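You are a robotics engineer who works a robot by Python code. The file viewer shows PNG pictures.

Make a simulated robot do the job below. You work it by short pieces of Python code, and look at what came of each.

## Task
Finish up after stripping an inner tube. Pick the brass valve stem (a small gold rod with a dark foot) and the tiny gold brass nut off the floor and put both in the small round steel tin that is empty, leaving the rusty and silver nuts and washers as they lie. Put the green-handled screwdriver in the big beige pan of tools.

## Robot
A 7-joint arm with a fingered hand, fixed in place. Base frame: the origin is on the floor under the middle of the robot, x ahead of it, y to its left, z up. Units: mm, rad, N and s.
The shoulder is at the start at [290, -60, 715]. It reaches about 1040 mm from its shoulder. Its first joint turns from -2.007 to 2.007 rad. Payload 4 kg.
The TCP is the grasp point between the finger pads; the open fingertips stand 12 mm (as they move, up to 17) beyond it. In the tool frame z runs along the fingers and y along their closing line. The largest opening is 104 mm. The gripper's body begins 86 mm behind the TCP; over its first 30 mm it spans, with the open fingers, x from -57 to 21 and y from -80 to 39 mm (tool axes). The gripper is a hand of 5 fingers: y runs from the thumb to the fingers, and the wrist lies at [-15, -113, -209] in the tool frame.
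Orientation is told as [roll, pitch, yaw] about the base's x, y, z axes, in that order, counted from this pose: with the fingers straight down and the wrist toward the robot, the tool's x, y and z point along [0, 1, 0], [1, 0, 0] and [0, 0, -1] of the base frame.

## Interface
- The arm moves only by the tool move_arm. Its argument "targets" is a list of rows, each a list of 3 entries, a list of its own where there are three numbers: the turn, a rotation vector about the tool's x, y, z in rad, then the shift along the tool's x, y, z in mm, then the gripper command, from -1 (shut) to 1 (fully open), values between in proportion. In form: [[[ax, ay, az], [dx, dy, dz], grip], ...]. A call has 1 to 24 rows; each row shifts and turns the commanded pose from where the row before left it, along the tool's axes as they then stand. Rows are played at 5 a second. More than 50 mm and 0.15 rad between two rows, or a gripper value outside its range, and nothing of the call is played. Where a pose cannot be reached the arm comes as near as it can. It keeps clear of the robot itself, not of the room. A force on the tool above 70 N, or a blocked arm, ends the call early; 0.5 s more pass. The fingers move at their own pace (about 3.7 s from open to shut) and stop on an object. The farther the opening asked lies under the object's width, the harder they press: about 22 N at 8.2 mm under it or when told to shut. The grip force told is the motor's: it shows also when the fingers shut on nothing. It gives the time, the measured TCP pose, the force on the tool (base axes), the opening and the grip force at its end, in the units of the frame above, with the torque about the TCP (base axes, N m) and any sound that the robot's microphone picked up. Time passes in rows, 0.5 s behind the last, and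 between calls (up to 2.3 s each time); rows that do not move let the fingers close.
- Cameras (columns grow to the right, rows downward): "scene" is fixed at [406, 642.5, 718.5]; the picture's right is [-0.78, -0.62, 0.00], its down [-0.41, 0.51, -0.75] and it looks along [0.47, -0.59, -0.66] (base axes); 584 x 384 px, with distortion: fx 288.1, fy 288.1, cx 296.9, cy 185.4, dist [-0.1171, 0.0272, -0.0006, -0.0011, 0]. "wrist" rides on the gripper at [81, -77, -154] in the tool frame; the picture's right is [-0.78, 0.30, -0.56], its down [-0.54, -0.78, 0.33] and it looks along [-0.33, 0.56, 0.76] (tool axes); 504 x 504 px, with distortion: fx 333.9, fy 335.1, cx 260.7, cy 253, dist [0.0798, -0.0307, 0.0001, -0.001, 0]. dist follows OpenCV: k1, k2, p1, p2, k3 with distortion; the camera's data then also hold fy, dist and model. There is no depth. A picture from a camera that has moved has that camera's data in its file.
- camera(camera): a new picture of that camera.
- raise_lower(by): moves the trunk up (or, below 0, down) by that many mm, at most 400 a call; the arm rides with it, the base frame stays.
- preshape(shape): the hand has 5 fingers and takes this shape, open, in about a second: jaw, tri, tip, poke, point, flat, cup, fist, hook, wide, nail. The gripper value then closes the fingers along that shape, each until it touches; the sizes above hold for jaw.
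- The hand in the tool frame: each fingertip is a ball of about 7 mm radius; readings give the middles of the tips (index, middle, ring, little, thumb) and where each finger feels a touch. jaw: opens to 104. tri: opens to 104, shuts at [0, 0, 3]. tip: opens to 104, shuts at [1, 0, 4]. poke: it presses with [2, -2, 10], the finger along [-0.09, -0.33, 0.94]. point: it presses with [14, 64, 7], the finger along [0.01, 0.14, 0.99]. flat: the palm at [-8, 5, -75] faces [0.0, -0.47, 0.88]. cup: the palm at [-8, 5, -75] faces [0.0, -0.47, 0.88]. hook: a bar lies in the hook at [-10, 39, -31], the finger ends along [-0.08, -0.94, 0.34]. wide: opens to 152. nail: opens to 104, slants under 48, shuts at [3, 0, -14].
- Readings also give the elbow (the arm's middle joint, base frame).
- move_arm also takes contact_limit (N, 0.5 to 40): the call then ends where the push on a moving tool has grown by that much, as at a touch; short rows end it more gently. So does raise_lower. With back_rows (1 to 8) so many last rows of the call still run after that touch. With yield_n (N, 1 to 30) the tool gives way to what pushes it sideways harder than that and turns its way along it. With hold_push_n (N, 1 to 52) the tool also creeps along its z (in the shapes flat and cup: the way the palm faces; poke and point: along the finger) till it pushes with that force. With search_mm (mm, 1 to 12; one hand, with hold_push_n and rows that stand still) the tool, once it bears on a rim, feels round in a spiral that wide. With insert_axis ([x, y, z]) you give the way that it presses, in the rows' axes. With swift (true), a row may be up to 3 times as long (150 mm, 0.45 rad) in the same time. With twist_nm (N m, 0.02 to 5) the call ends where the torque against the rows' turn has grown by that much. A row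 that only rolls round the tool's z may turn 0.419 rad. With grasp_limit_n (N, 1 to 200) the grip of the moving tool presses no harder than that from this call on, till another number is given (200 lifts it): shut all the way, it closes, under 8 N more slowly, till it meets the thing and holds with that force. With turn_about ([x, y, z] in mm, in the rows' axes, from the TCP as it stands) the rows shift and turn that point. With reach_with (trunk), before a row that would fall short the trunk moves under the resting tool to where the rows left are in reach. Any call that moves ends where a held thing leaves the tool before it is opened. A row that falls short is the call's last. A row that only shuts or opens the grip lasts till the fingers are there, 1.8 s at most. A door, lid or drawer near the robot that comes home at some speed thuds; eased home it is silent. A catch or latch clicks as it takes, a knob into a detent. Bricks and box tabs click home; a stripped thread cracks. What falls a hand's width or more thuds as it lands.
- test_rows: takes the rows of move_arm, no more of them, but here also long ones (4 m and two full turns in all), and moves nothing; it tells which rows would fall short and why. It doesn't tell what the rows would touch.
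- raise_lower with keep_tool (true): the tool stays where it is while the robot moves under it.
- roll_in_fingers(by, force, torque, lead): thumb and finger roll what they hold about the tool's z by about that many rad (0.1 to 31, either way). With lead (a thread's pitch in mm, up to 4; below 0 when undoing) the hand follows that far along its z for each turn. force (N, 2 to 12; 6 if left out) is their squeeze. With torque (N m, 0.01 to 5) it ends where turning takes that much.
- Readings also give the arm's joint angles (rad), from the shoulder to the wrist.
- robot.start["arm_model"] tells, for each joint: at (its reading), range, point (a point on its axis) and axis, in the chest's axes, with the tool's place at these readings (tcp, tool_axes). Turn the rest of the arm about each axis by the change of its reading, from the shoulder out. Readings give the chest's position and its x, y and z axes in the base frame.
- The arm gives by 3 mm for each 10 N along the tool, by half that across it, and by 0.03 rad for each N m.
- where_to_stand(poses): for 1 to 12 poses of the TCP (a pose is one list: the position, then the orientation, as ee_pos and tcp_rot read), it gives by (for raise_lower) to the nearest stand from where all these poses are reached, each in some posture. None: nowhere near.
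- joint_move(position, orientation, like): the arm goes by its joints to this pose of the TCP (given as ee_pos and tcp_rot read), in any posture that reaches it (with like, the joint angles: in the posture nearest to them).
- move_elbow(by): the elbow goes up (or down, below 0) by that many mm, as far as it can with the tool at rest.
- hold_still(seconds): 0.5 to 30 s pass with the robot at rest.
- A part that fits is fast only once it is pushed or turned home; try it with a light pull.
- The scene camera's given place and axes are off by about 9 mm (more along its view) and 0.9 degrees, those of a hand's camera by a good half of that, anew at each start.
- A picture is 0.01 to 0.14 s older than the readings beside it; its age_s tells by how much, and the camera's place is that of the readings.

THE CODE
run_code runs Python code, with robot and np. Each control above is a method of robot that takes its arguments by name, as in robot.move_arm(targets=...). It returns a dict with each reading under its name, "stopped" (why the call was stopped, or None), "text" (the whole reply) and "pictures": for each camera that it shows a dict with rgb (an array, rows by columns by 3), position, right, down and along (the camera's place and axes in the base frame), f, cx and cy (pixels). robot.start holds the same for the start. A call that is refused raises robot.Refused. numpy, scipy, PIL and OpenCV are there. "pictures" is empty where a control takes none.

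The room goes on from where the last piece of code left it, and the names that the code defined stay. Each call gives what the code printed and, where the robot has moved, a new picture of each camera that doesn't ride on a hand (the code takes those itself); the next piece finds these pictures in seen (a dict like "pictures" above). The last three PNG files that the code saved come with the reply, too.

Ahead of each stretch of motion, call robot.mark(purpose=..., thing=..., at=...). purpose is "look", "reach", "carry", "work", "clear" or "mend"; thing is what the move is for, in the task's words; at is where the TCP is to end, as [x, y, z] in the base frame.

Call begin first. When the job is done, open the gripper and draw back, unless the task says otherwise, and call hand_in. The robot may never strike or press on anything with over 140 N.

Request:
begin()

```text
The code runs in /workdir/runs/start0.
time_s: 0.0
ee_pos: [322.2, 336.2, 327.6]
tcp_rot: [0.0, -0.001, -0.001]
contact_force: [-0.3, -0.4, -0.1]
moment: [-0.02, 0.0, 0.01]
opening: 103.7
grasp_force: 0.0
shape: jaw
fingertips: [[6.4, 58.1, 2.7], [-11.2, 58.4, 3.9], [-28.3, 59.1, -0.2], [-42.2, 57.0, -19.0], [0.2, -59.3, 1.8]]
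joint angles: [-1.546, 1.014, 0.255, 2.222, 1.592, -0.857, 0.134]
elbow: [293.3, 319.2, 904.8]
trunk travel left (down, up): [-250.0, 660.0]
chest position: [291.4, 0.9, 715.5]
chest axes: [[1.0, -0.0002, -0.0008], [0.0002, 1.0, -0.0008], [0.0008, 0.0008, 1.0]]
at 0 s; pictures: scene
```

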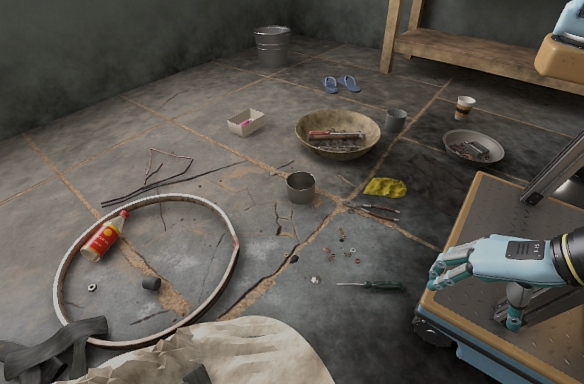

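```python
import cv2, json
from PIL import Image
print(robot.start.keys())
print(robot.start['arm_model'])
s=robot.camera(camera='scene'); w=robot.camera(camera='wrist')
print(s['text']); print(w['text'])
S=s['pictures']['scene']; W=w['pictures']['wrist']
print({k:v for k,v in S.items() if k!='rgb'}); print({k:v for k,v in W.items() if k!='rgb'})
Image.fromarray(S['rgb']).resize((1752,1152),Image.LANCZOS).save('s.png')
Image.fromarray(W['rgb']).resize((1008,1008),Image.LANCZOS).save('w.png')
Image.fromarray(S['rgb'][160:310,260:430]).resize((170*7,150*7),Image.BICUBIC).save('sc.png')
```

```text
dict_keys(['stopped', 'text', 'time_s', 'ee_pos', 'tcp_rot', 'contact_force', 'moment', 'opening', 'grasp_force', 'shape', 'fingertips', 'joint angles', 'elbow', 'trunk travel left (down, up)', 'chest position', 'chest axes', 'pictures', 'arm_model'])
{'at': [-1.54619, 1.01404, 0.25447, 2.22093, 1.59157, -0.85661, 0.13509], 'range': [[-1.95477, 1.95477], [-0.31416, 2.70526], [-2.56563, 2.56563], [0.03491, 2.56563], [-2.86234, 2.86234], [-2.00713, 2.00713], [-3.00197, 3.00197]], 'point': [[-0.5, -60.5, -99.4], [-0.6, -60.5, 0.6], [2.0, 47.4, 67.9], [-1.4, 319.9, 192.0], [-30.9, 347.3, 71.8], [-82.6, 321.5, -177.3], [-40.4, 321.6, -233.1]], 'axis': [[0.0008, 0.0008, -1.0], [-0.9997, 0.0246, -0.0008], [0.0205, 0.8483, 0.5292], [-0.971, -0.1093, 0.2128], [-0.2022, -0.101, -0.9741], [-0.1079, 0.9909, -0.0804], [0.6031, 0.001, -0.7977]], 'slides': [False, False, False, False, False, False, False], 'tcp': [31.2, 336.7, -386.3], 'tool_axes': [[-0.0005, 1.0, 0.0008], [1.0, 0.0005, 0.0016], [0.0016, 0.0008, -1.0]]}
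taken
taken
{'position': array([406. , 642.5, 718.5]), 'right': array([-0.7813, -0.6241,  0.    ]), 'down': array([-0.411 ,  0.5146, -0.7525]), 'along': array([ 0.4697, -0.588 , -0.6586]), 'f': 288.1, 'cx': 296.9, 'cy': 185.4, 'fy': 288.1, 'dist': array([-0.1171,  0.0272, -0.0006, -0.0011,  0.    ]), 'model': 'radial', 'age_s': 0.087}
{'position': array([244.8, 419. , 481.5]), 'right': array([ 0.2967, -0.7762,  0.5562]), 'down': array([-0.7764, -0.5352, -0.3328]), 'along': array([ 0.5561, -0.3332, -0.7615]), 'f': 333.9, 'cx': 260.7, 'cy': 253.0, 'fy': 335.1, 'dist': array([ 0.0798, -0.0307,  0.0001, -0.001 ,  0.    ]), 'model': 'radial', 'age_s': 0.082}
at 0 s; pictures: s.png, w.png, sc.png
```

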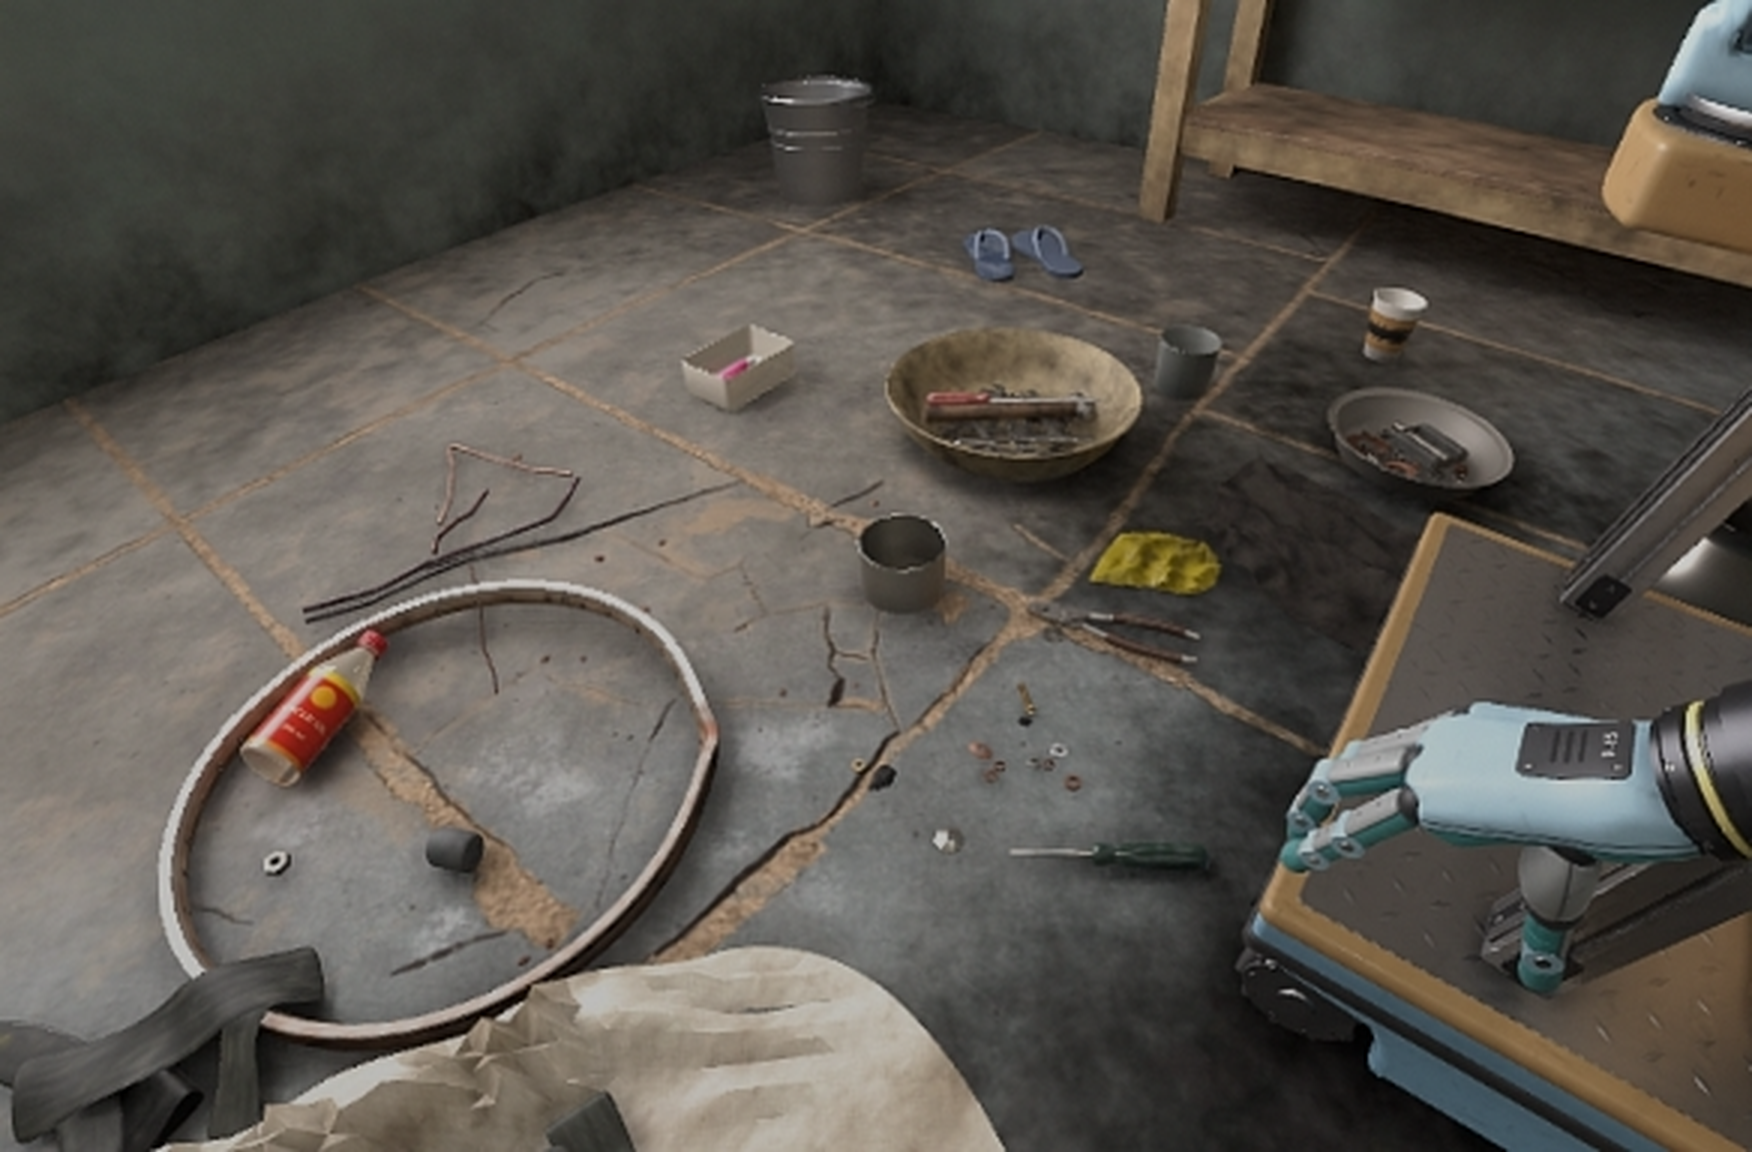

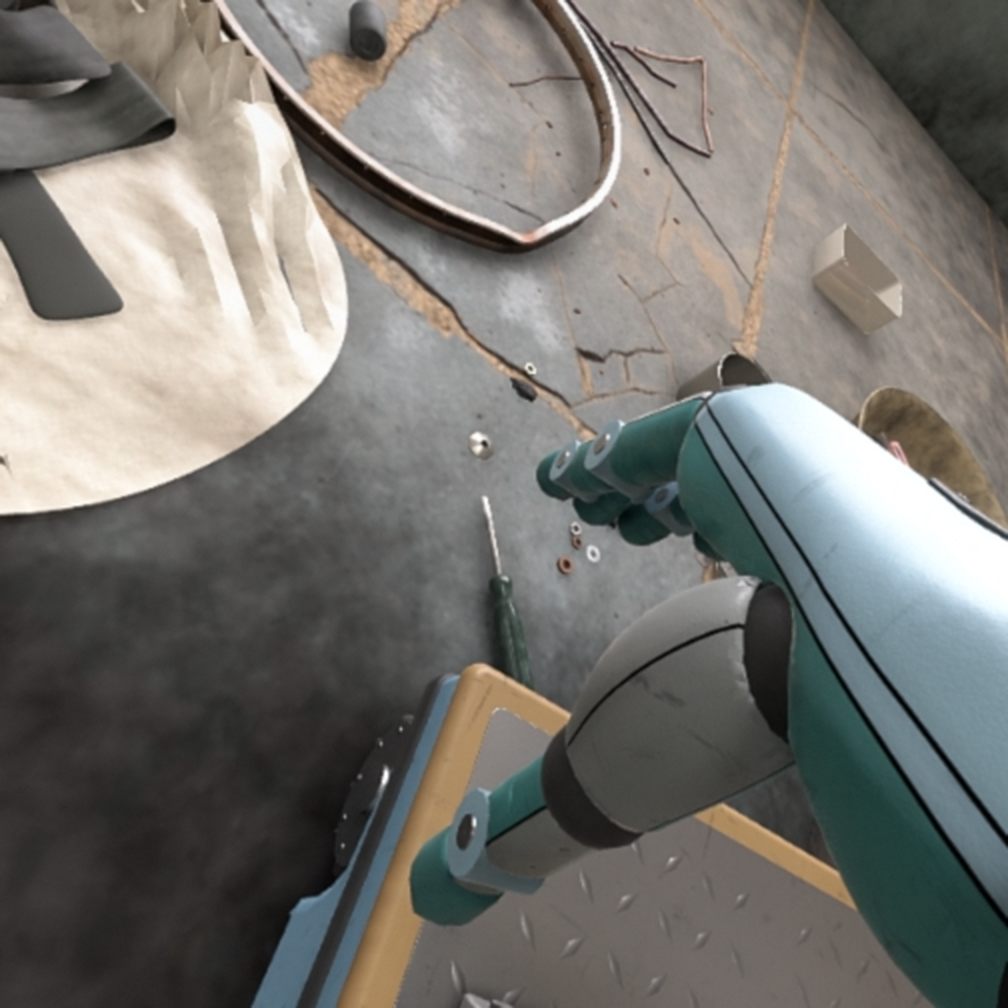

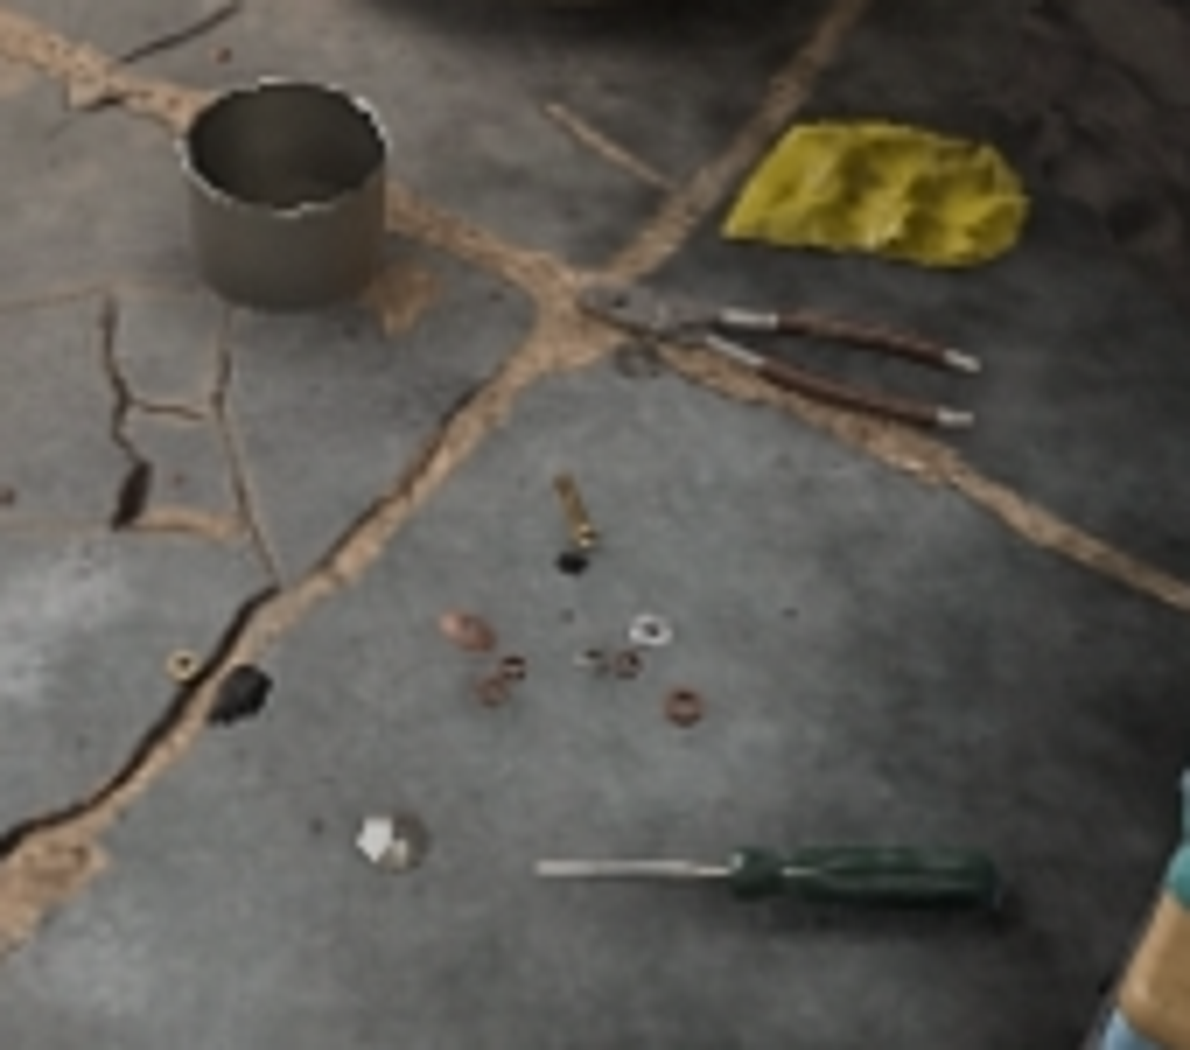

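```python
from scipy.spatial.transform import Rotation as Rot
def Kof(P): return np.array([[P['f'],0,P['cx']],[0,P.get('fy',P['f']),P['cy']],[0,0,1.]])
def Rof(P): return np.array([P['right'],P['down'],P['along']]).T
def ray(P,u,v):
    p=cv2.undistortPointsIter(np.array([[[u,v]]],float),Kof(P),np.array(P['dist'],float),None,None,(3,100,1e-10))[0,0]
    d=Rof(P)@np.array([p[0],p[1],1]); return d/np.linalg.norm(d)
def hit(P,u,v,z=0):
    d=ray(P,u,v); o=np.array(P['position']); return o+d*(z-o[2])/d[2]
def proj(P,X):
    X=np.atleast_2d(np.array(X,float)); c=(X-P['position'])@Rof(P)
    return cv2.projectPoints(c,np.zeros(3),np.zeros(3),Kof(P),np.array(P['dist'],float))[0][:,0]
def snap(cam,n=8):
    ps=[robot.camera(camera=cam)['pictures'][cam] for i in range(n)]
    P=dict(ps[-1]); P['rgb']=np.clip(np.mean([p['rgb'].astype(float) for p in ps],0)+.5,0,255).astype(np.uint8); return P
def crop(P,x0,y0,x1,y1,k,name,gain=1,step=10,pts=None):
    im=np.clip(P['rgb'][y0:y1,x0:x1].astype(float)*gain,0,255).astype(np.uint8)
    im=cv2.resize(im,None,fx=k,fy=k,interpolation=cv2.INTER_CUBIC)
    for x in range((x0//step+1)*step,x1,step):
        X=int((x-x0+.5)*k); cv2.line(im,(X,0),(X,8),(255,255,0),1); cv2.putText(im,str(x),(X-12,20),0,.4,(255,255,0))
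    for y in range((y0//step+1)*step,y1,step):
        Y=int((y-y0+.5)*k); cv2.line(im,(0,Y),(8,Y),(255,255,0),1); cv2.putText(im,str(y),(10,Y+4),0,.4,(255,255,0))
    if pts is not None:
        for p in pts: cv2.drawMarker(im,(int((p[0]-x0+.5)*k),int((p[1]-y0+.5)*k)),(255,0,255),cv2.MARKER_CROSS,9,1)
    Image.fromarray(im).save(name)
np.set_printoptions(precision=3,suppress=True)
S0=snap('scene',16); W0=snap('wrist',16)
crop(S0,275,215,375,295,12,'a.png',1.4)
crop(S0,275,95,425,215,8,'b.png',1.6)
crop(W0,220,160,400,360,6,'c.png')
for n,p in dict(nut=(285.7,254.4,3),stem0=(340,227.5,4),stem1=(343.4,236.5,4),blk=(341.3,240,3),sd0=(336.5,283.5,5),sd1=(364,284,10),sd2=(402,285,10),tin=(300.5,194,0),pan=(337,141,0),washer=(352.5,249.5,1),dome=(315.5,279.5,4),rust=(357.3,260.3,3)).items(): print(n,hit(S0,*p))
for n,p in dict(nut=(264.8,184,3),sd0=(242,248,5),sd1=(250,288,10),washer=(296,276,1),dome=(240,222,4),rust=(282.3,282.3,3)).items(): print(n,hit(W0,*p))
```

```text
nut [747.582 268.238   3.   ]
stem0 [676.959  79.332   4.   ]
stem1 [648.496 104.158   4.   ]
blk [646.62 119.32   3.  ]
sd0 [575.251 256.635   5.   ]
sd1 [513.561 214.637  10.   ]
sd2 [427.934 153.844  10.   ]
tin [878.268  30.162   0.   ]
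pan [ 968.037 -358.349    0.   ]
washer [600.745 127.671   1.   ]
dome [628.23  281.631   4.   ]
rust [568.892 154.062   3.   ]
nut [746.12  256.643   3.   ]
sd0 [578.169 248.547   5.   ]
sd1 [514.485 208.046  10.   ]
washer [598.573 119.748   1.   ]
dome [625.134 271.925   4.   ]
rust [566.574 146.252   3.   ]
at 0 s; pictures: a.png, b.png, c.png
```

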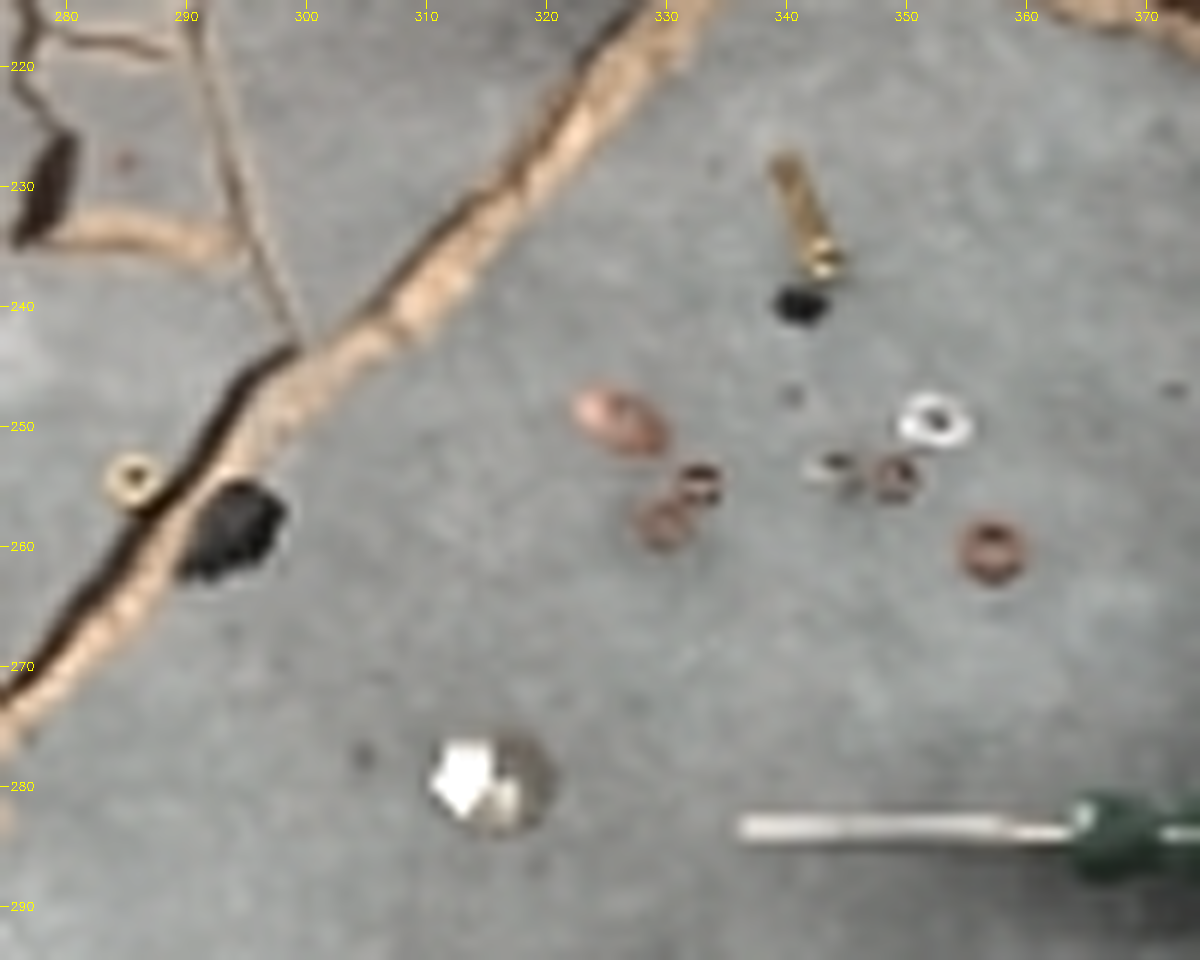

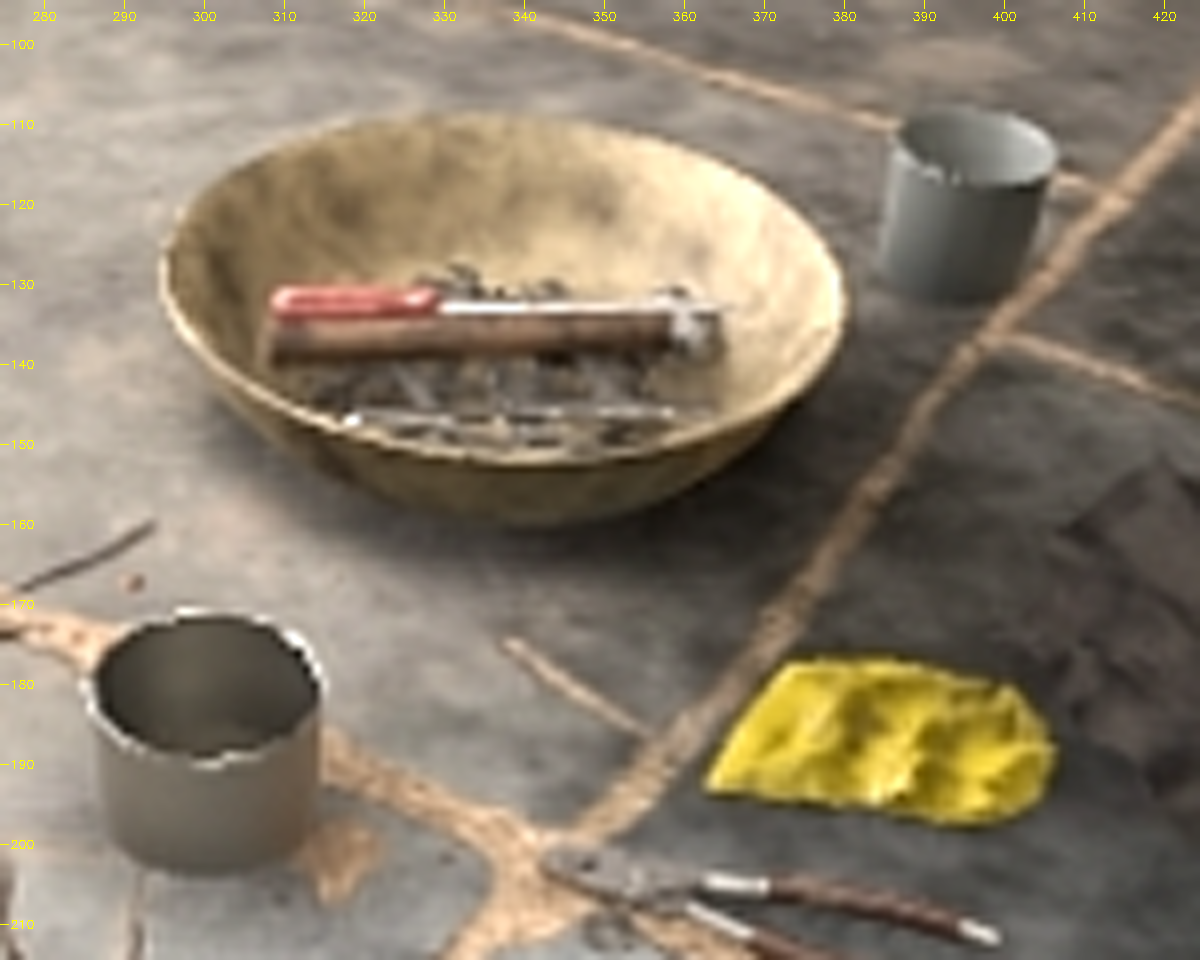

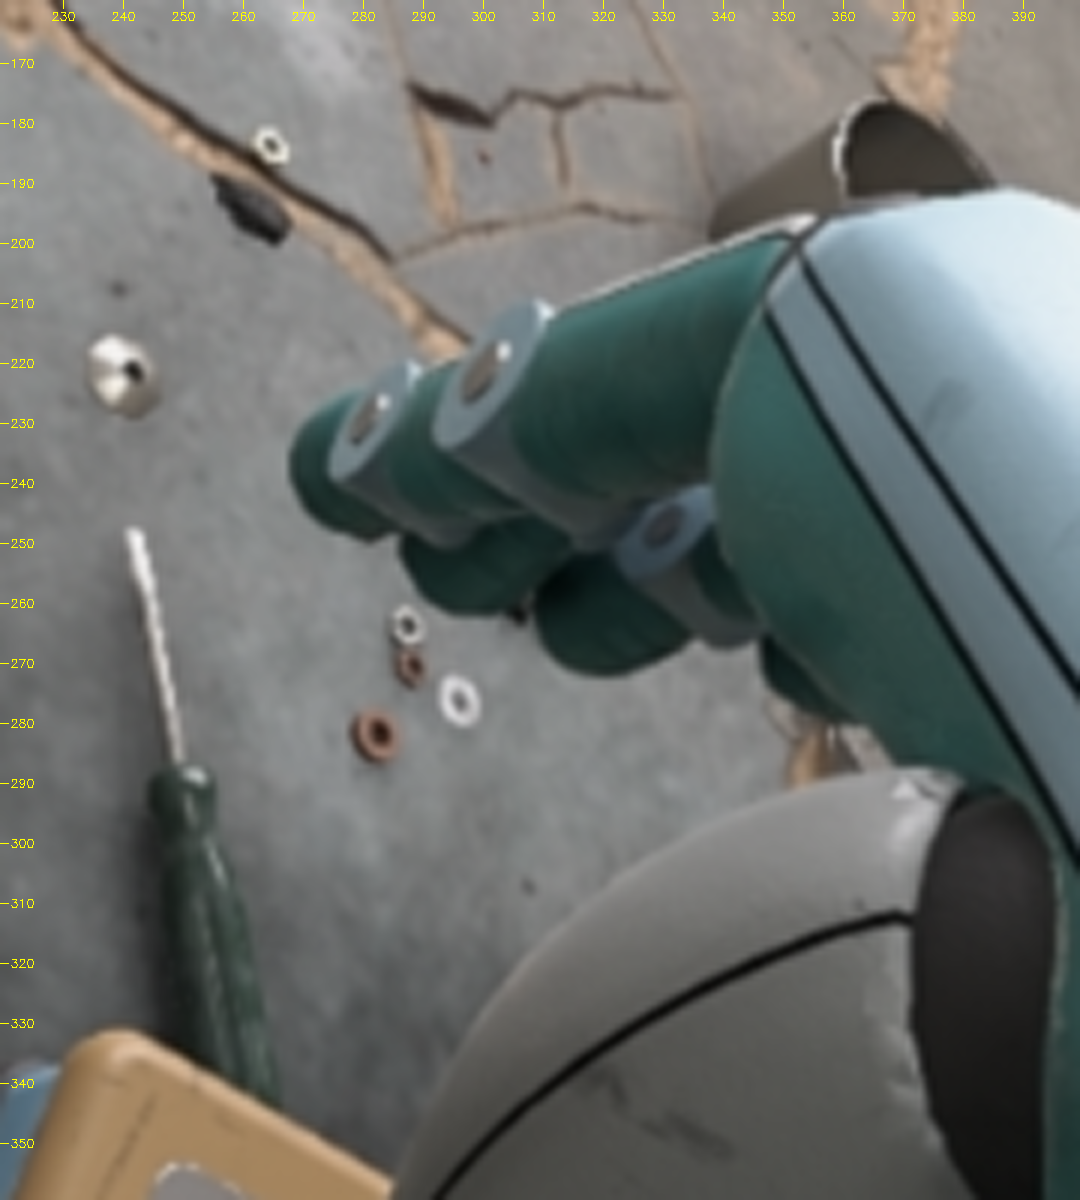

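```python
from scipy.optimize import least_squares
def tri(obs):
    A=np.zeros((3,3));b=np.zeros(3)
    for P,u,v in obs:
        d=ray(P,u,v);M=np.eye(3)-np.outer(d,d);A+=M;b+=M@P['position']
    return np.linalg.solve(A,b)
c=tri([(S0,420.5,303),(W0,238,333)]);print('corner',c, hit(S0,478,171.5,c[2]),hit(S0,565,383,c[2]))
# tin
for h in (60,70,80,90):
    pts=[hit(S0,*p,h) for p in [(285.5,180.5),(314.7,180.5),(300,171),(300,190)]]
    print(h,np.mean(pts,0),np.linalg.norm(pts[0]-pts[1]),np.linalg.norm(pts[2]-pts[3]),pts[3])
print('front bottom',hit(S0,300.5,203.7,0))
for h in (70,90,110):
    pts=[hit(S0,*p,h) for p in [(294.5,128),(380,133),(337,108.7),(337,152.5)]]
    print(h,np.mean(pts[2:],0),np.linalg.norm(pts[0]-pts[1]),np.linalg.norm(pts[2]-pts[3]))
print('tin2',hit(S0,394,127,0),hit(S0,396,113,85))
R0=np.array([[0,1,0],[1,0,0],[0,0,-1.]])
def Rrpy(r): return Rot.from_euler('xyz',r).as_matrix()@R0
def rpy(R): return Rot.from_matrix(R@R0.T).as_euler('xyz')
print(robot.where_to_stand(poses=[[660,88,0,0,0,.85],[746,260,0,0,0,0.5],[878,25,90,0,0,0.5],[470,180,10,0,0,-.95],[950,-330,70,0,0,-.95]])['text'])
crop(S0,380,150,584,384,5,'a.png',1.4,step=20)
```

```text
corner [374.265 269.268 156.605] [ 382.8   -286.431  156.605] [ 97.67  260.603 156.605]
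60 [883.967  26.254  60.   ] 103.38821005716412 104.31379917419052 [852.513  66.597  60.   ]
70 [876.709  35.613  70.   ] 101.81815371612893 102.72968681011788 [845.733  75.343  70.   ]
80 [869.451  44.971  80.   ] 100.24809737509369 101.14557444604516 [838.952  84.089  80.   ]
90 [862.192  54.329  90.   ] 98.67804103405854 99.56146208197227 [832.171  92.834  90.   ]
front bottom [847.217  69.78    0.   ]
70 [ 971.199 -352.269   70.   ] 377.70475319182714 385.7431411432965
90 [ 953.768 -321.589   90.   ] 366.0561871720331 373.84666801628646
110 [ 936.337 -290.91   110.   ] 354.4076211522387 361.95019488927664
tin2 [ 814.462 -654.876    0.   ] [ 814.845 -636.648   85.   ]
by: None
at 0 s; pictures: scene, a.png
```

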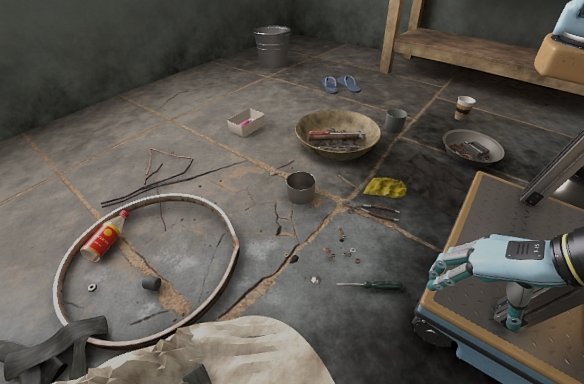

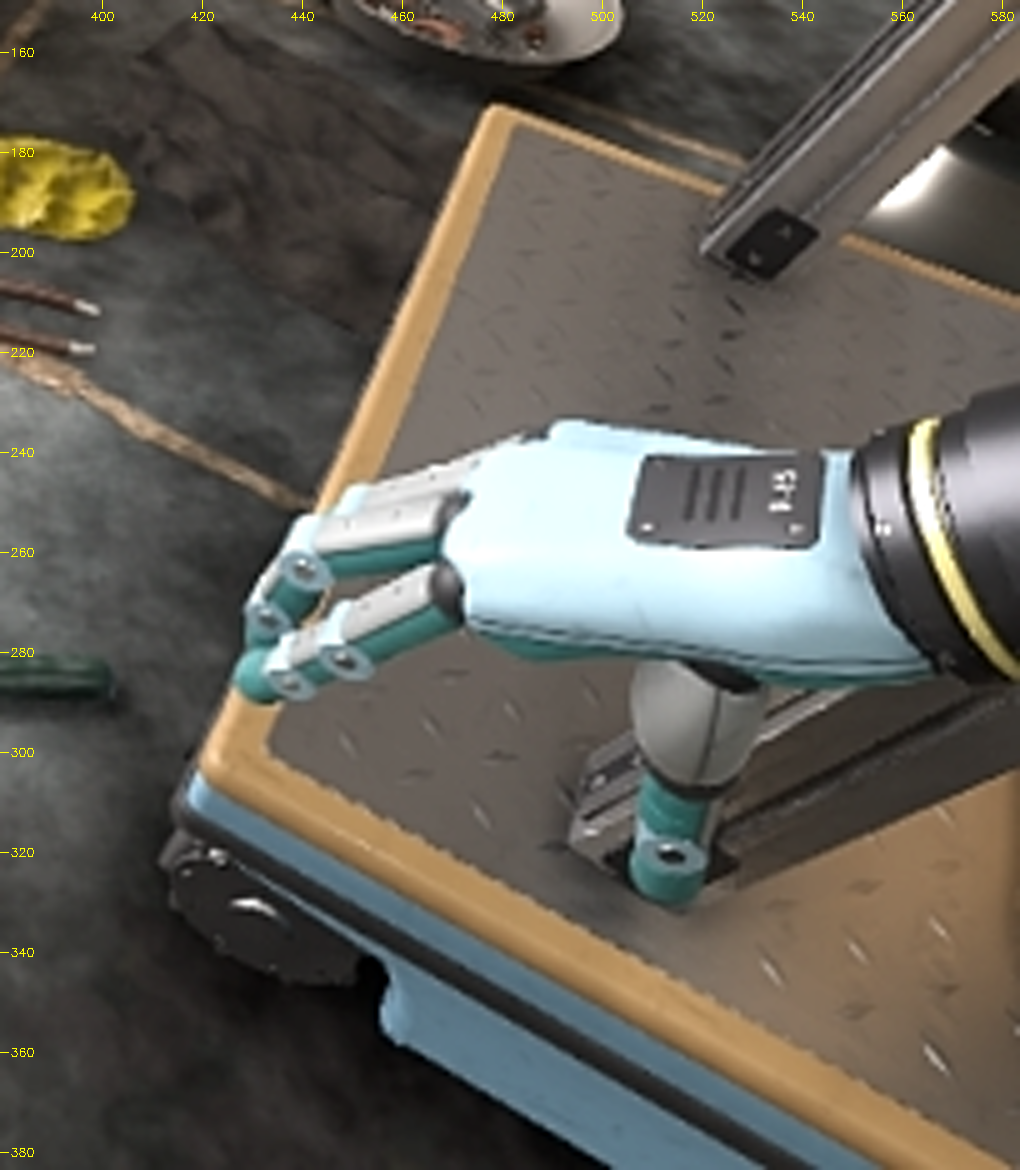

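```python
for p in [[660,88,0,0,0,.85],[660,88,10,0,0,.85],[660,88,150,0,0,.85],[746,260,0,0,0,0.5],[746,260,0,0,0,0],[746,260,0,0,0,-0.5],[878,25,90,0,0,0.85],[878,25,90,0,0,0.5],[878,25,50,0,0,0],[878,25,50,0,0,-.5],[470,180,10,0,0,-.95],[950,-330,70,0,0,-.95],[900,-280,70,0,0,-.95],[660,88,0,0,0,.85-np.pi]]:
    print(p,robot.where_to_stand(poses=[p])['text'])
AM=robot.start['arm_model']
def fk(q):
    T=np.eye(4); pts=[]
    for i in range(7):
        a=np.array(AM['axis'][i]);a/=np.linalg.norm(a);p=np.array(AM['point'][i])
        pts.append(T[:3,:3]@p+T[:3,3])
        R=Rot.from_rotvec(a*(q[i]-AM['at'][i])).as_matrix();M=np.eye(4);M[:3,:3]=R;M[:3,3]=p-R@p;T=T@M
    return T[:3,:3]@np.array(AM['tcp'])+T[:3,3],T[:3,:3]@np.array(AM['tool_axes']).T,np.array(pts)
def longrow(p0,Ra,p1,Rb,g): return [Rot.from_matrix(Ra.T@Rb).as_rotvec().tolist(),(Ra.T@(np.array(p1)-p0)).tolist(),g]
def test(poses,st=None):
    st=st or last
    p=np.array(st['ee_pos']);R=Rrpy(st['tcp_rot']);rows=[]
    for q in poses:
        R1=Rrpy(q[3:]);rows.append(longrow(p,R,q[:3],R1,0));p=np.array(q[:3],float);R=R1
    return robot.test_rows(targets=rows)['text']
last=robot.start
print(test([[660,88,150,0,0,.85],[660,88,0,0,0,.85],[660,88,150,0,0,.85],[878,25,150,0,0,0.3],[878,25,50,0,0,0.3],[746,260,100,0,0,0],[746,260,0,0,0,0]]))
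```

```text
[660, 88, 0, 0, 0, 0.85] by: 0.0
[660, 88, 10, 0, 0, 0.85] by: 0.0
[660, 88, 150, 0, 0, 0.85] by: 0.0
[746, 260, 0, 0, 0, 0.5] by: -100.0
[746, 260, 0, 0, 0, 0] by: -100.0
[746, 260, 0, 0, 0, -0.5] by: -100.0
[878, 25, 90, 0, 0, 0.85] by: -100.0
[878, 25, 90, 0, 0, 0.5] by: 0.0
[878, 25, 50, 0, 0, 0] by: -100.0
[878, 25, 50, 0, 0, -0.5] by: -100.0
[470, 180, 10, 0, 0, -0.95] by: None
[950, -330, 70, 0, 0, -0.95] by: -200.0
[900, -280, 70, 0, 0, -0.95] by: -100.0
[660, 88, 0, 0, 0, -2.291592653589793] by: -100.0
every row is in reach
fingertips at the last pose, as now bent (base frame): [[804.0, 267.0, -3.0], [805.0, 250.0, -4.0], [805.0, 233.0, 0.0], [803.0, 218.0, 19.0], [687.0, 261.0, -2.0]]
at 0 s; pictures: scene
```

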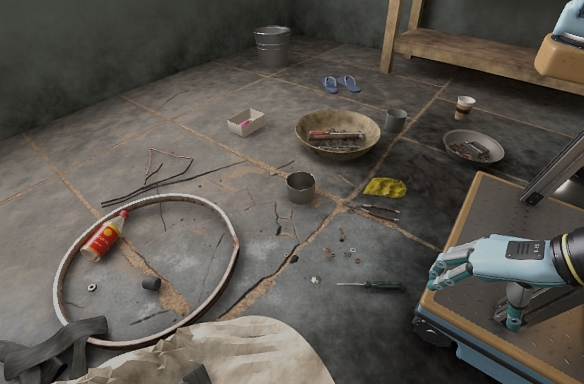

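```python
for xy in [(470,180),(485,190),(500,200)]:
  for yaw in (-.95,-1.2,2.19):
    for roll,pitch in [(0,0),(.25,0),(-.25,0),(0,.25),(0,-.25)]:
        p=[*xy,14,roll,pitch,yaw]
        print(p,robot.where_to_stand(poses=[p])['text'])
```

```text
[470, 180, 14, 0, 0, -0.95] by: None
[470, 180, 14, 0.25, 0, -0.95] by: None
[470, 180, 14, -0.25, 0, -0.95] by: 0.0
[470, 180, 14, 0, 0.25, -0.95] by: 0.0
[470, 180, 14, 0, -0.25, -0.95] by: None
[470, 180, 14, 0, 0, -1.2] by: 0.0
[470, 180, 14, 0.25, 0, -1.2] by: None
[470, 180, 14, -0.25, 0, -1.2] by: 0.0
[470, 180, 14, 0, 0.25, -1.2] by: 0.0
[470, 180, 14, 0, -0.25, -1.2] by: None
[470, 180, 14, 0, 0, 2.19] by: 0.0
[470, 180, 14, 0.25, 0, 2.19] by: 0.0
[470, 180, 14, -0.25, 0, 2.19] by: 0.0
[470, 180, 14, 0, 0.25, 2.19] by: 0.0
[470, 180, 14, 0, -0.25, 2.19] by: 0.0
[485, 190, 14, 0, 0, -0.95] by: 0.0
[485, 190, 14, 0.25, 0, -0.95] by: None
[485, 190, 14, -0.25, 0, -0.95] by: 0.0
[485, 190, 14, 0, 0.25, -0.95] by: 0.0
[485, 190, 14, 0, -0.25, -0.95] by: None
[485, 190, 14, 0, 0, -1.2] by: 0.0
[485, 190, 14, 0.25, 0, -1.2] by: None
[485, 190, 14, -0.25, 0, -1.2] by: 0.0
[485, 190, 14, 0, 0.25, -1.2] by: 0.0
[485, 190, 14, 0, -0.25, -1.2] by: -100.0
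[485, 190, 14, 0, 0, 2.19] by: 0.0
[485, 190, 14, 0.25, 0, 2.19] by: 0.0
[485, 190, 14, -0.25, 0, 2.19] by: 0.0
[485, 190, 14, 0, 0.25, 2.19] by: 0.0
[485, 190, 14, 0, -0.25, 2.19] by: 0.0
[500, 200, 14, 0, 0, -0.95] by: 0.0
[500, 200, 14, 0.25, 0, -0.95] by: None
[500, 200, 14, -0.25, 0, -0.95] by: 0.0
[500, 200, 14, 0, 0.25, -0.95] by: 0.0
[500, 200, 14, 0, -0.25, -0.95] by: None
[500, 200, 14, 0, 0, -1.2] by: 0.0
[500, 200, 14, 0.25, 0, -1.2] by: None
[500, 200, 14, -0.25, 0, -1.2] by: -100.0
[500, 200, 14, 0, 0.25, -1.2] by: 0.0
[500, 200, 14, 0, -0.25, -1.2] by: -100.0
[500, 200, 14, 0, 0, 2.19] by: 0.0
[500, 200, 14, 0.25, 0, 2.19] by: 0.0
[500, 200, 14, -0.25, 0, 2.19] by: 0.0
[500, 200, 14, 0, 0.25, 2.19] by: 0.0
[500, 200, 14, 0, -0.25, 2.19] by: 0.0
at 0 s; pictures: scene
```

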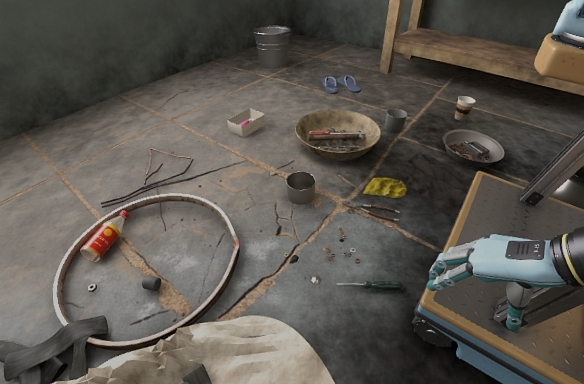

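```python
from scipy.interpolate import CubicSpline, PchipInterpolator
def G(mm): return float(np.clip(mm/52.-1,-1,1))
gcur=1.0
def plan(wps,g1=None,step=40,rstep=.12,ease=True,st=None,gspan=(0,1)):
    st=st or last
    P=np.array([list(st['ee_pos'])+list(st['tcp_rot'])]+[list(w) for w in wps],float)
    d=np.maximum(np.linalg.norm(np.diff(P[:,:3],axis=0),axis=1)/step,np.linalg.norm(np.diff(P[:,3:],axis=0),axis=1)/rstep)+1e-6
    t=np.r_[0,np.cumsum(d)]; f=PchipInterpolator(t,P)
    g1=gcur if g1 is None else g1
    n=max(1,int(np.ceil(t[-1]+(1.5 if ease and t[-1]>1.5 else 0))))
    while True:
        w=np.ones(n)
        if ease and n>=4: w[0]=w[-1]=.45; w[1]=w[-2]=.85
        u=np.r_[0,np.cumsum(w)]/w.sum(); Q=f(u*t[-1]); rows=[]
        for i in range(n):
            a=np.clip((u[i+1]-gspan[0])/(gspan[1]-gspan[0]),0,1)
            rows.append(longrow(Q[i,:3],Rrpy(Q[i,3:]),Q[i+1,:3],Rrpy(Q[i+1,3:]),float(gcur+(g1-gcur)*a)))
        if max(np.linalg.norm(r[0]) for r in rows)<.148 and max(np.linalg.norm(r[1]) for r in rows)<49.5: return rows
        n+=1
def run(rows,**k):
    global last,gcur
    last=robot.move_arm(targets=rows,**k); gcur=rows[-1][2]; print(last['text']); return last
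def go(wps,g1=None,step=40,rstep=.12,ease=True,gspan=(0,1),**k): return run(plan(wps,g1,step,rstep,ease,gspan=gspan),**k)
views=[(W0,robot.start)]
def wsnap(n=8):
    P=snap('wrist',n); views.append((P,last)); return P
robot.mark(purpose='reach',thing='brass valve stem',at=[660,86,5])
last=robot.preshape(shape='nail'); print(last['text'])
go([[655,85,240,0,0,.85]],G(26))
W1=wsnap(); crop(W1,0,0,504,504,2,'a.png',step=50)
```

```text
time_s: 0.9
ee_pos: [322.3, 336.5, 327.8]
tcp_rot: [-0.002, -0.001, -0.001]
contact_force: [-0.2, -0.2, -0.3]
moment: [-0.01, 0.02, 0.01]
opening: 103.0
grasp_force: 0.0
shape: nail
fingertips: [[1.2, 57.9, 2.8], [-9.4, -3.9, -42.2], [-24.5, -7.0, -49.3], [-36.5, -8.6, -55.8], [0.2, -59.3, 1.8]]
joint angles: [-1.545, 1.014, 0.255, 2.22, 1.593, -0.855, 0.133]
elbow: [288.0, 321.9, 908.1]
trunk travel left (down, up): [-250.0, 660.0]
chest position: [291.4, 0.9, 715.5]
chest axes: [[1.0, 0.0, -0.0008], [0.0, 1.0, -0.0008], [0.0008, 0.0008, 1.0]]
time_s: 4.8
ee_pos: [654.6, 85.2, 239.8]
tcp_rot: [0.0, 0.002, 0.847]
contact_force: [0.0, 0.7, 0.3]
moment: [-0.05, 0.0, 0.02]
opening: 26.7
grasp_force: 0.1
shape: nail
fingertips: [[3.0, 20.3, -14.6], [-8.3, -4.0, -47.7], [-25.5, -7.2, -54.3], [-35.6, -8.3, -62.3], [1.8, -20.7, -14.7]]
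joint angles: [-0.801, 1.424, -0.548, 2.297, -0.518, -1.335, 0.382]
elbow: [601.7, 229.3, 744.1]
joints allow a turn about the tool's z of: [1.745, -4.538]
trunk travel left (down, up): [-250.0, 660.0]
chest position: [290.1, 0.2, 713.4]
chest axes: [[1.0, -0.0001, -0.0012], [0.0001, 1.0, -0.0003], [0.0012, 0.0003, 1.0]]
at 5 s; pictures: scene, a.png
```

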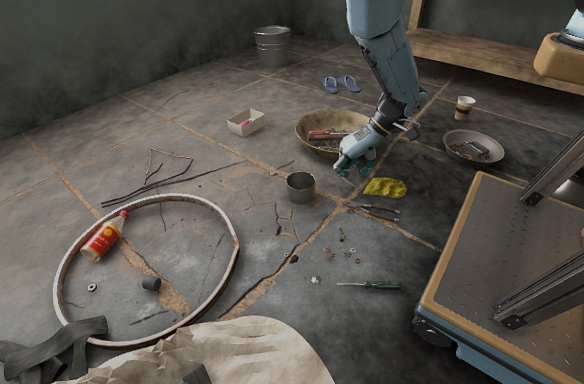

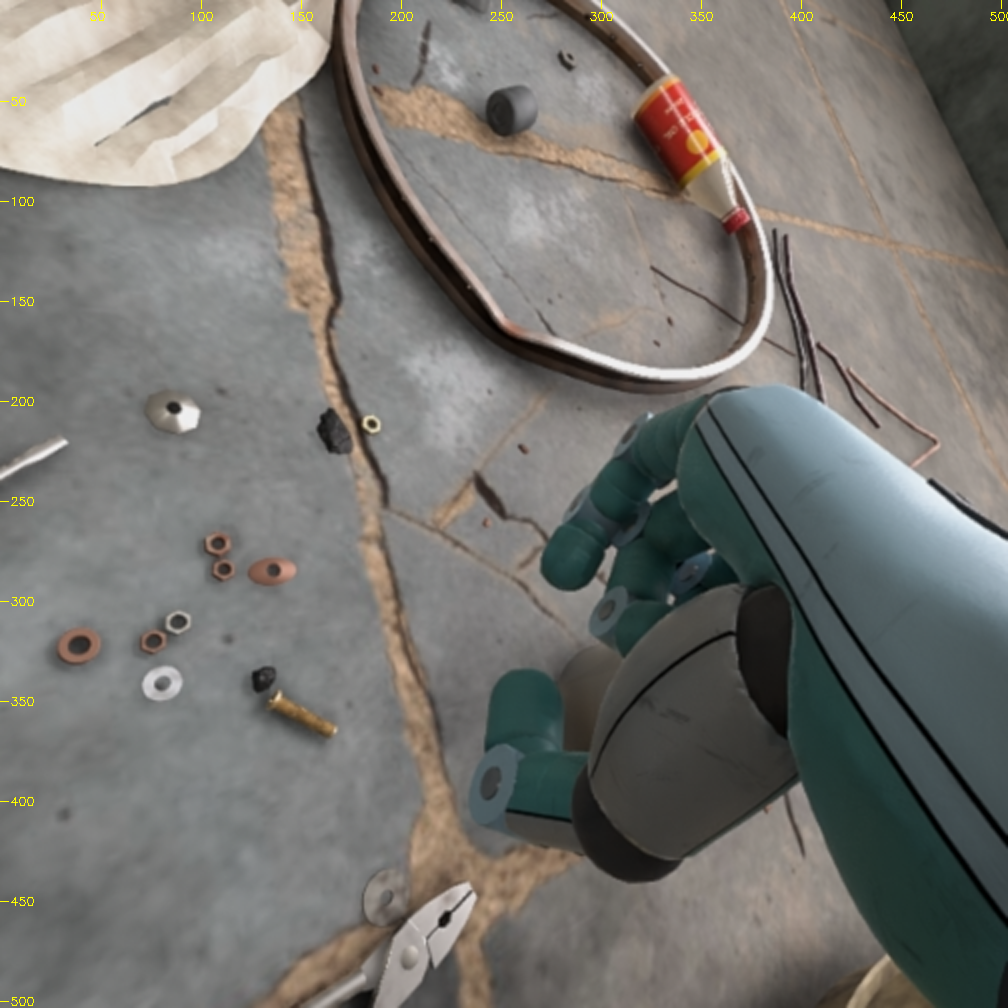

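```python
crop(W1,110,315,190,385,14,'a.png',1.2)
crop(W1,150,190,210,240,16,'b.png',1.2)
crop(W1,20,250,160,360,8,'c.png',1.2)
for n,p in dict(nut=(185.5,211.7,4),stem0=(167,365.5,4),stem1=(135,349,4),blk=(131.3,339,3),washer=(81,341.5,1),dome=(86.5,204,6),rust=(39,322.5,3)).items(): print(n,hit(W1,*p))
```

```text
nut [752.227 253.262   4.   ]
stem0 [680.683  67.964   4.   ]
stem1 [651.323  95.31    4.   ]
blk [650.001 106.684   3.   ]
washer [604.103 117.732   1.   ]
dome [633.769 266.147   6.   ]
rust [573.1   144.908   3.   ]
at 5 s; pictures: a.png, b.png, c.png
```

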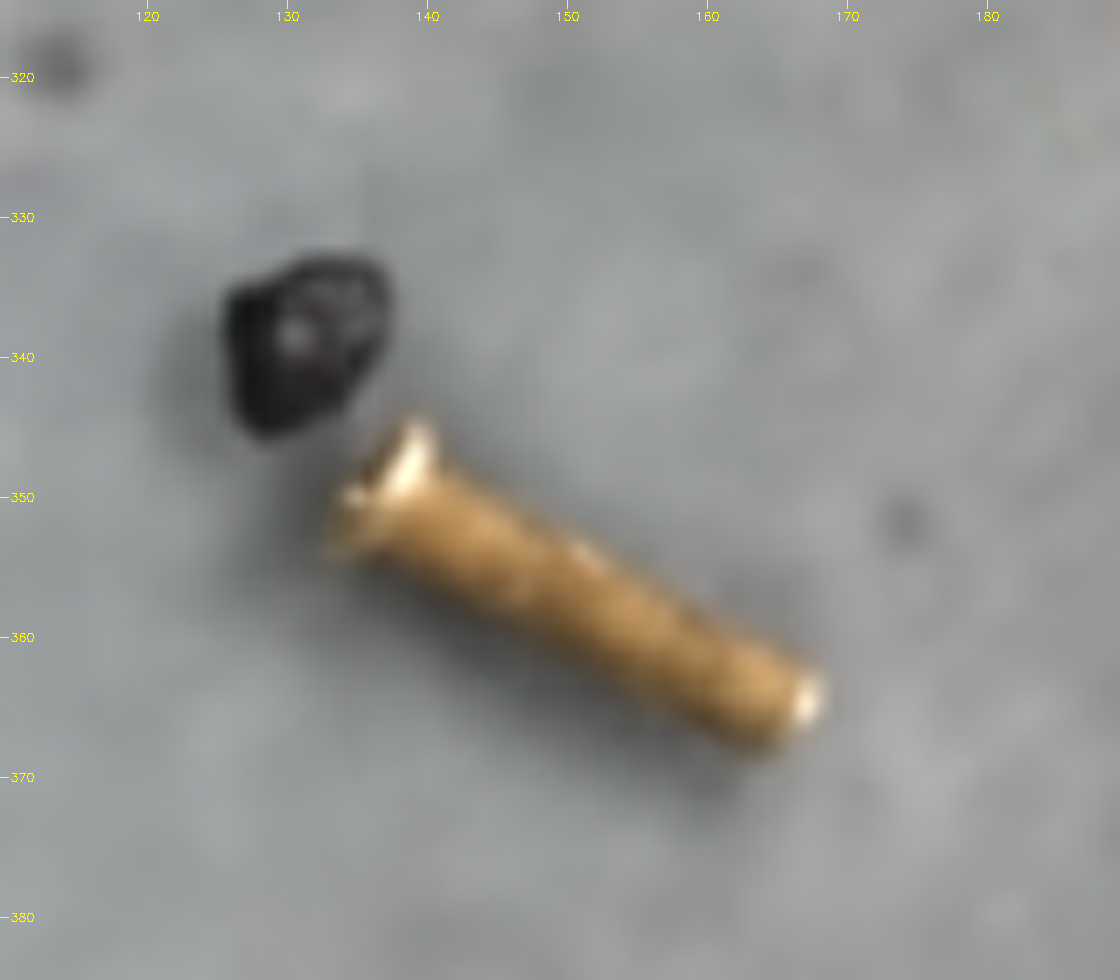

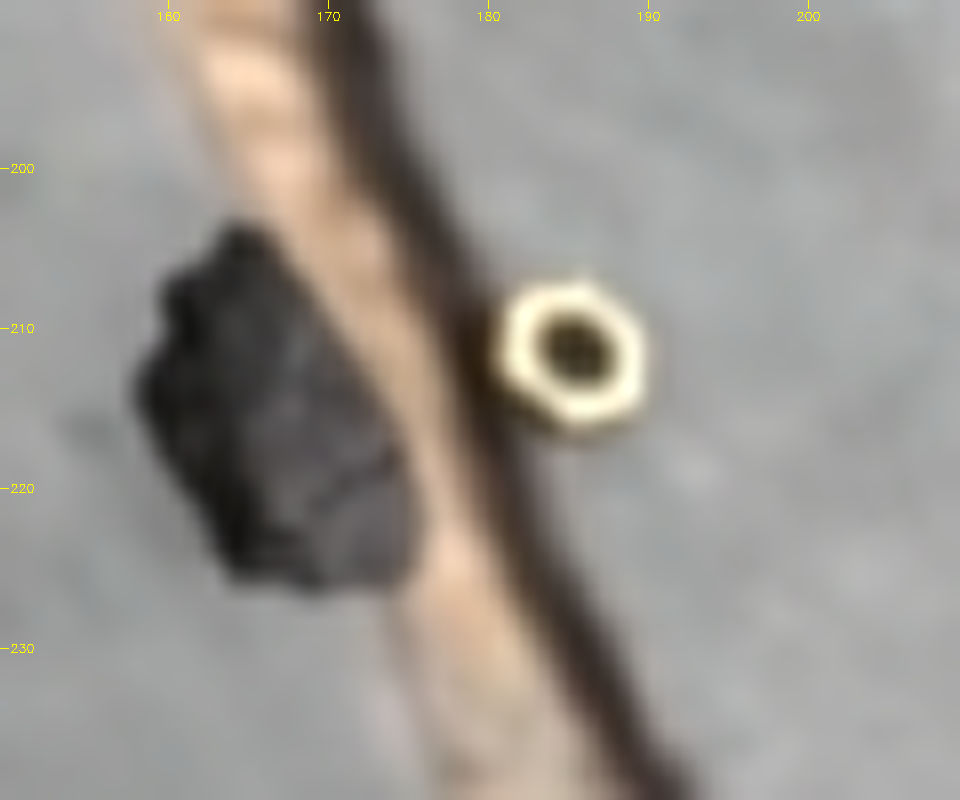

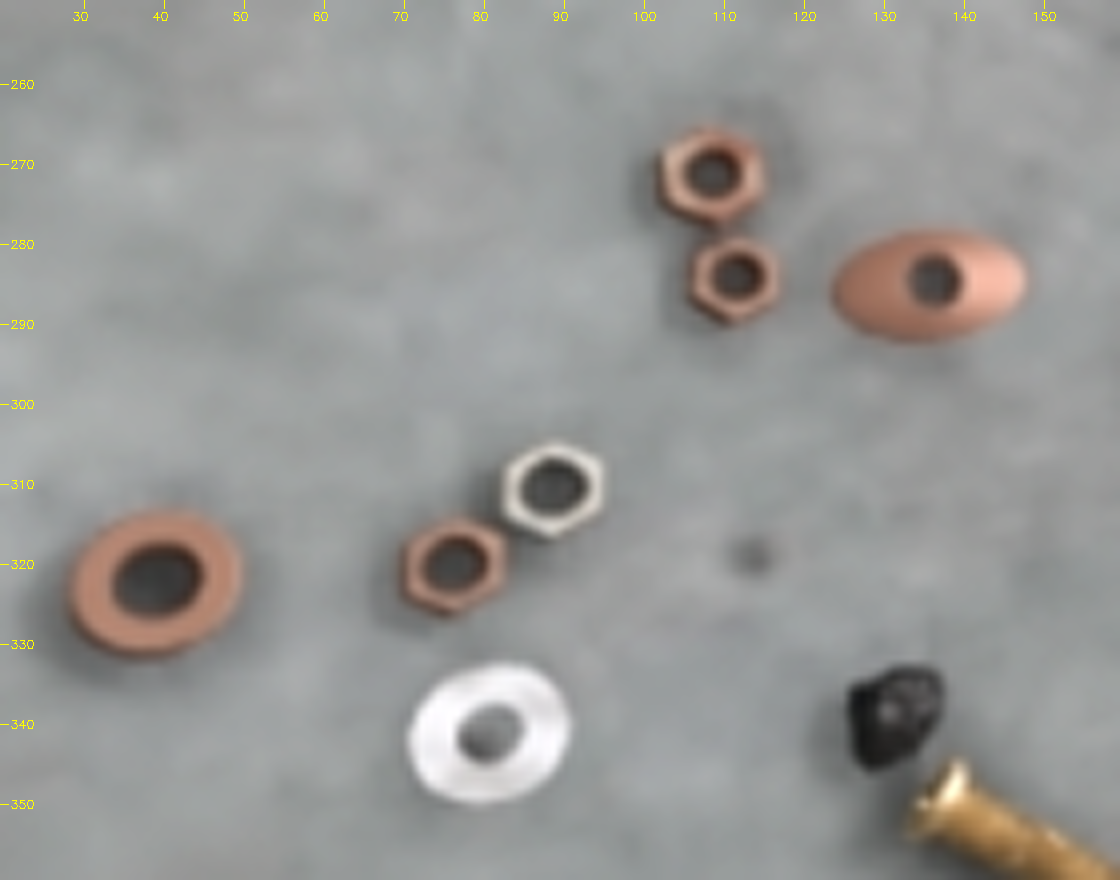

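```python
last=robot.raise_lower(by=-130); print(last['text'])
W2=wsnap(); crop(W2,0,0,504,504,2,'a.png',step=50)
p=proj(W2,[665,82,4])[0].astype(int); crop(W2,p[0]-55,p[1]-45,p[0]+45,p[1]+35,11,'b.png',1.2)
```

```text
time_s: 6.9
ee_pos: [655.4, 85.1, 110.2]
tcp_rot: [-0.001, -0.001, 0.849]
contact_force: [-0.1, -0.1, 0.3]
moment: [-0.02, 0.0, 0.0]
opening: 26.7
grasp_force: 0.1
shape: nail
fingertips: [[3.0, 20.3, -14.6], [-8.3, -4.0, -47.7], [-25.5, -7.2, -54.3], [-35.6, -8.3, -62.3], [1.8, -20.7, -14.7]]
joint angles: [-0.386, 1.274, -0.169, 2.353, -0.478, -1.143, -0.113]
elbow: [702.8, 91.7, 669.2]
trunk travel left (down, up): [-120.0, 790.0]
chest position: [315.4, 0.9, 581.1]
chest axes: [[1.0, 0.0001, -0.0014], [-0.0001, 1.0, -0.0001], [0.0014, 0.0001, 1.0]]
at 7 s; pictures: scene, a.png, b.png
```

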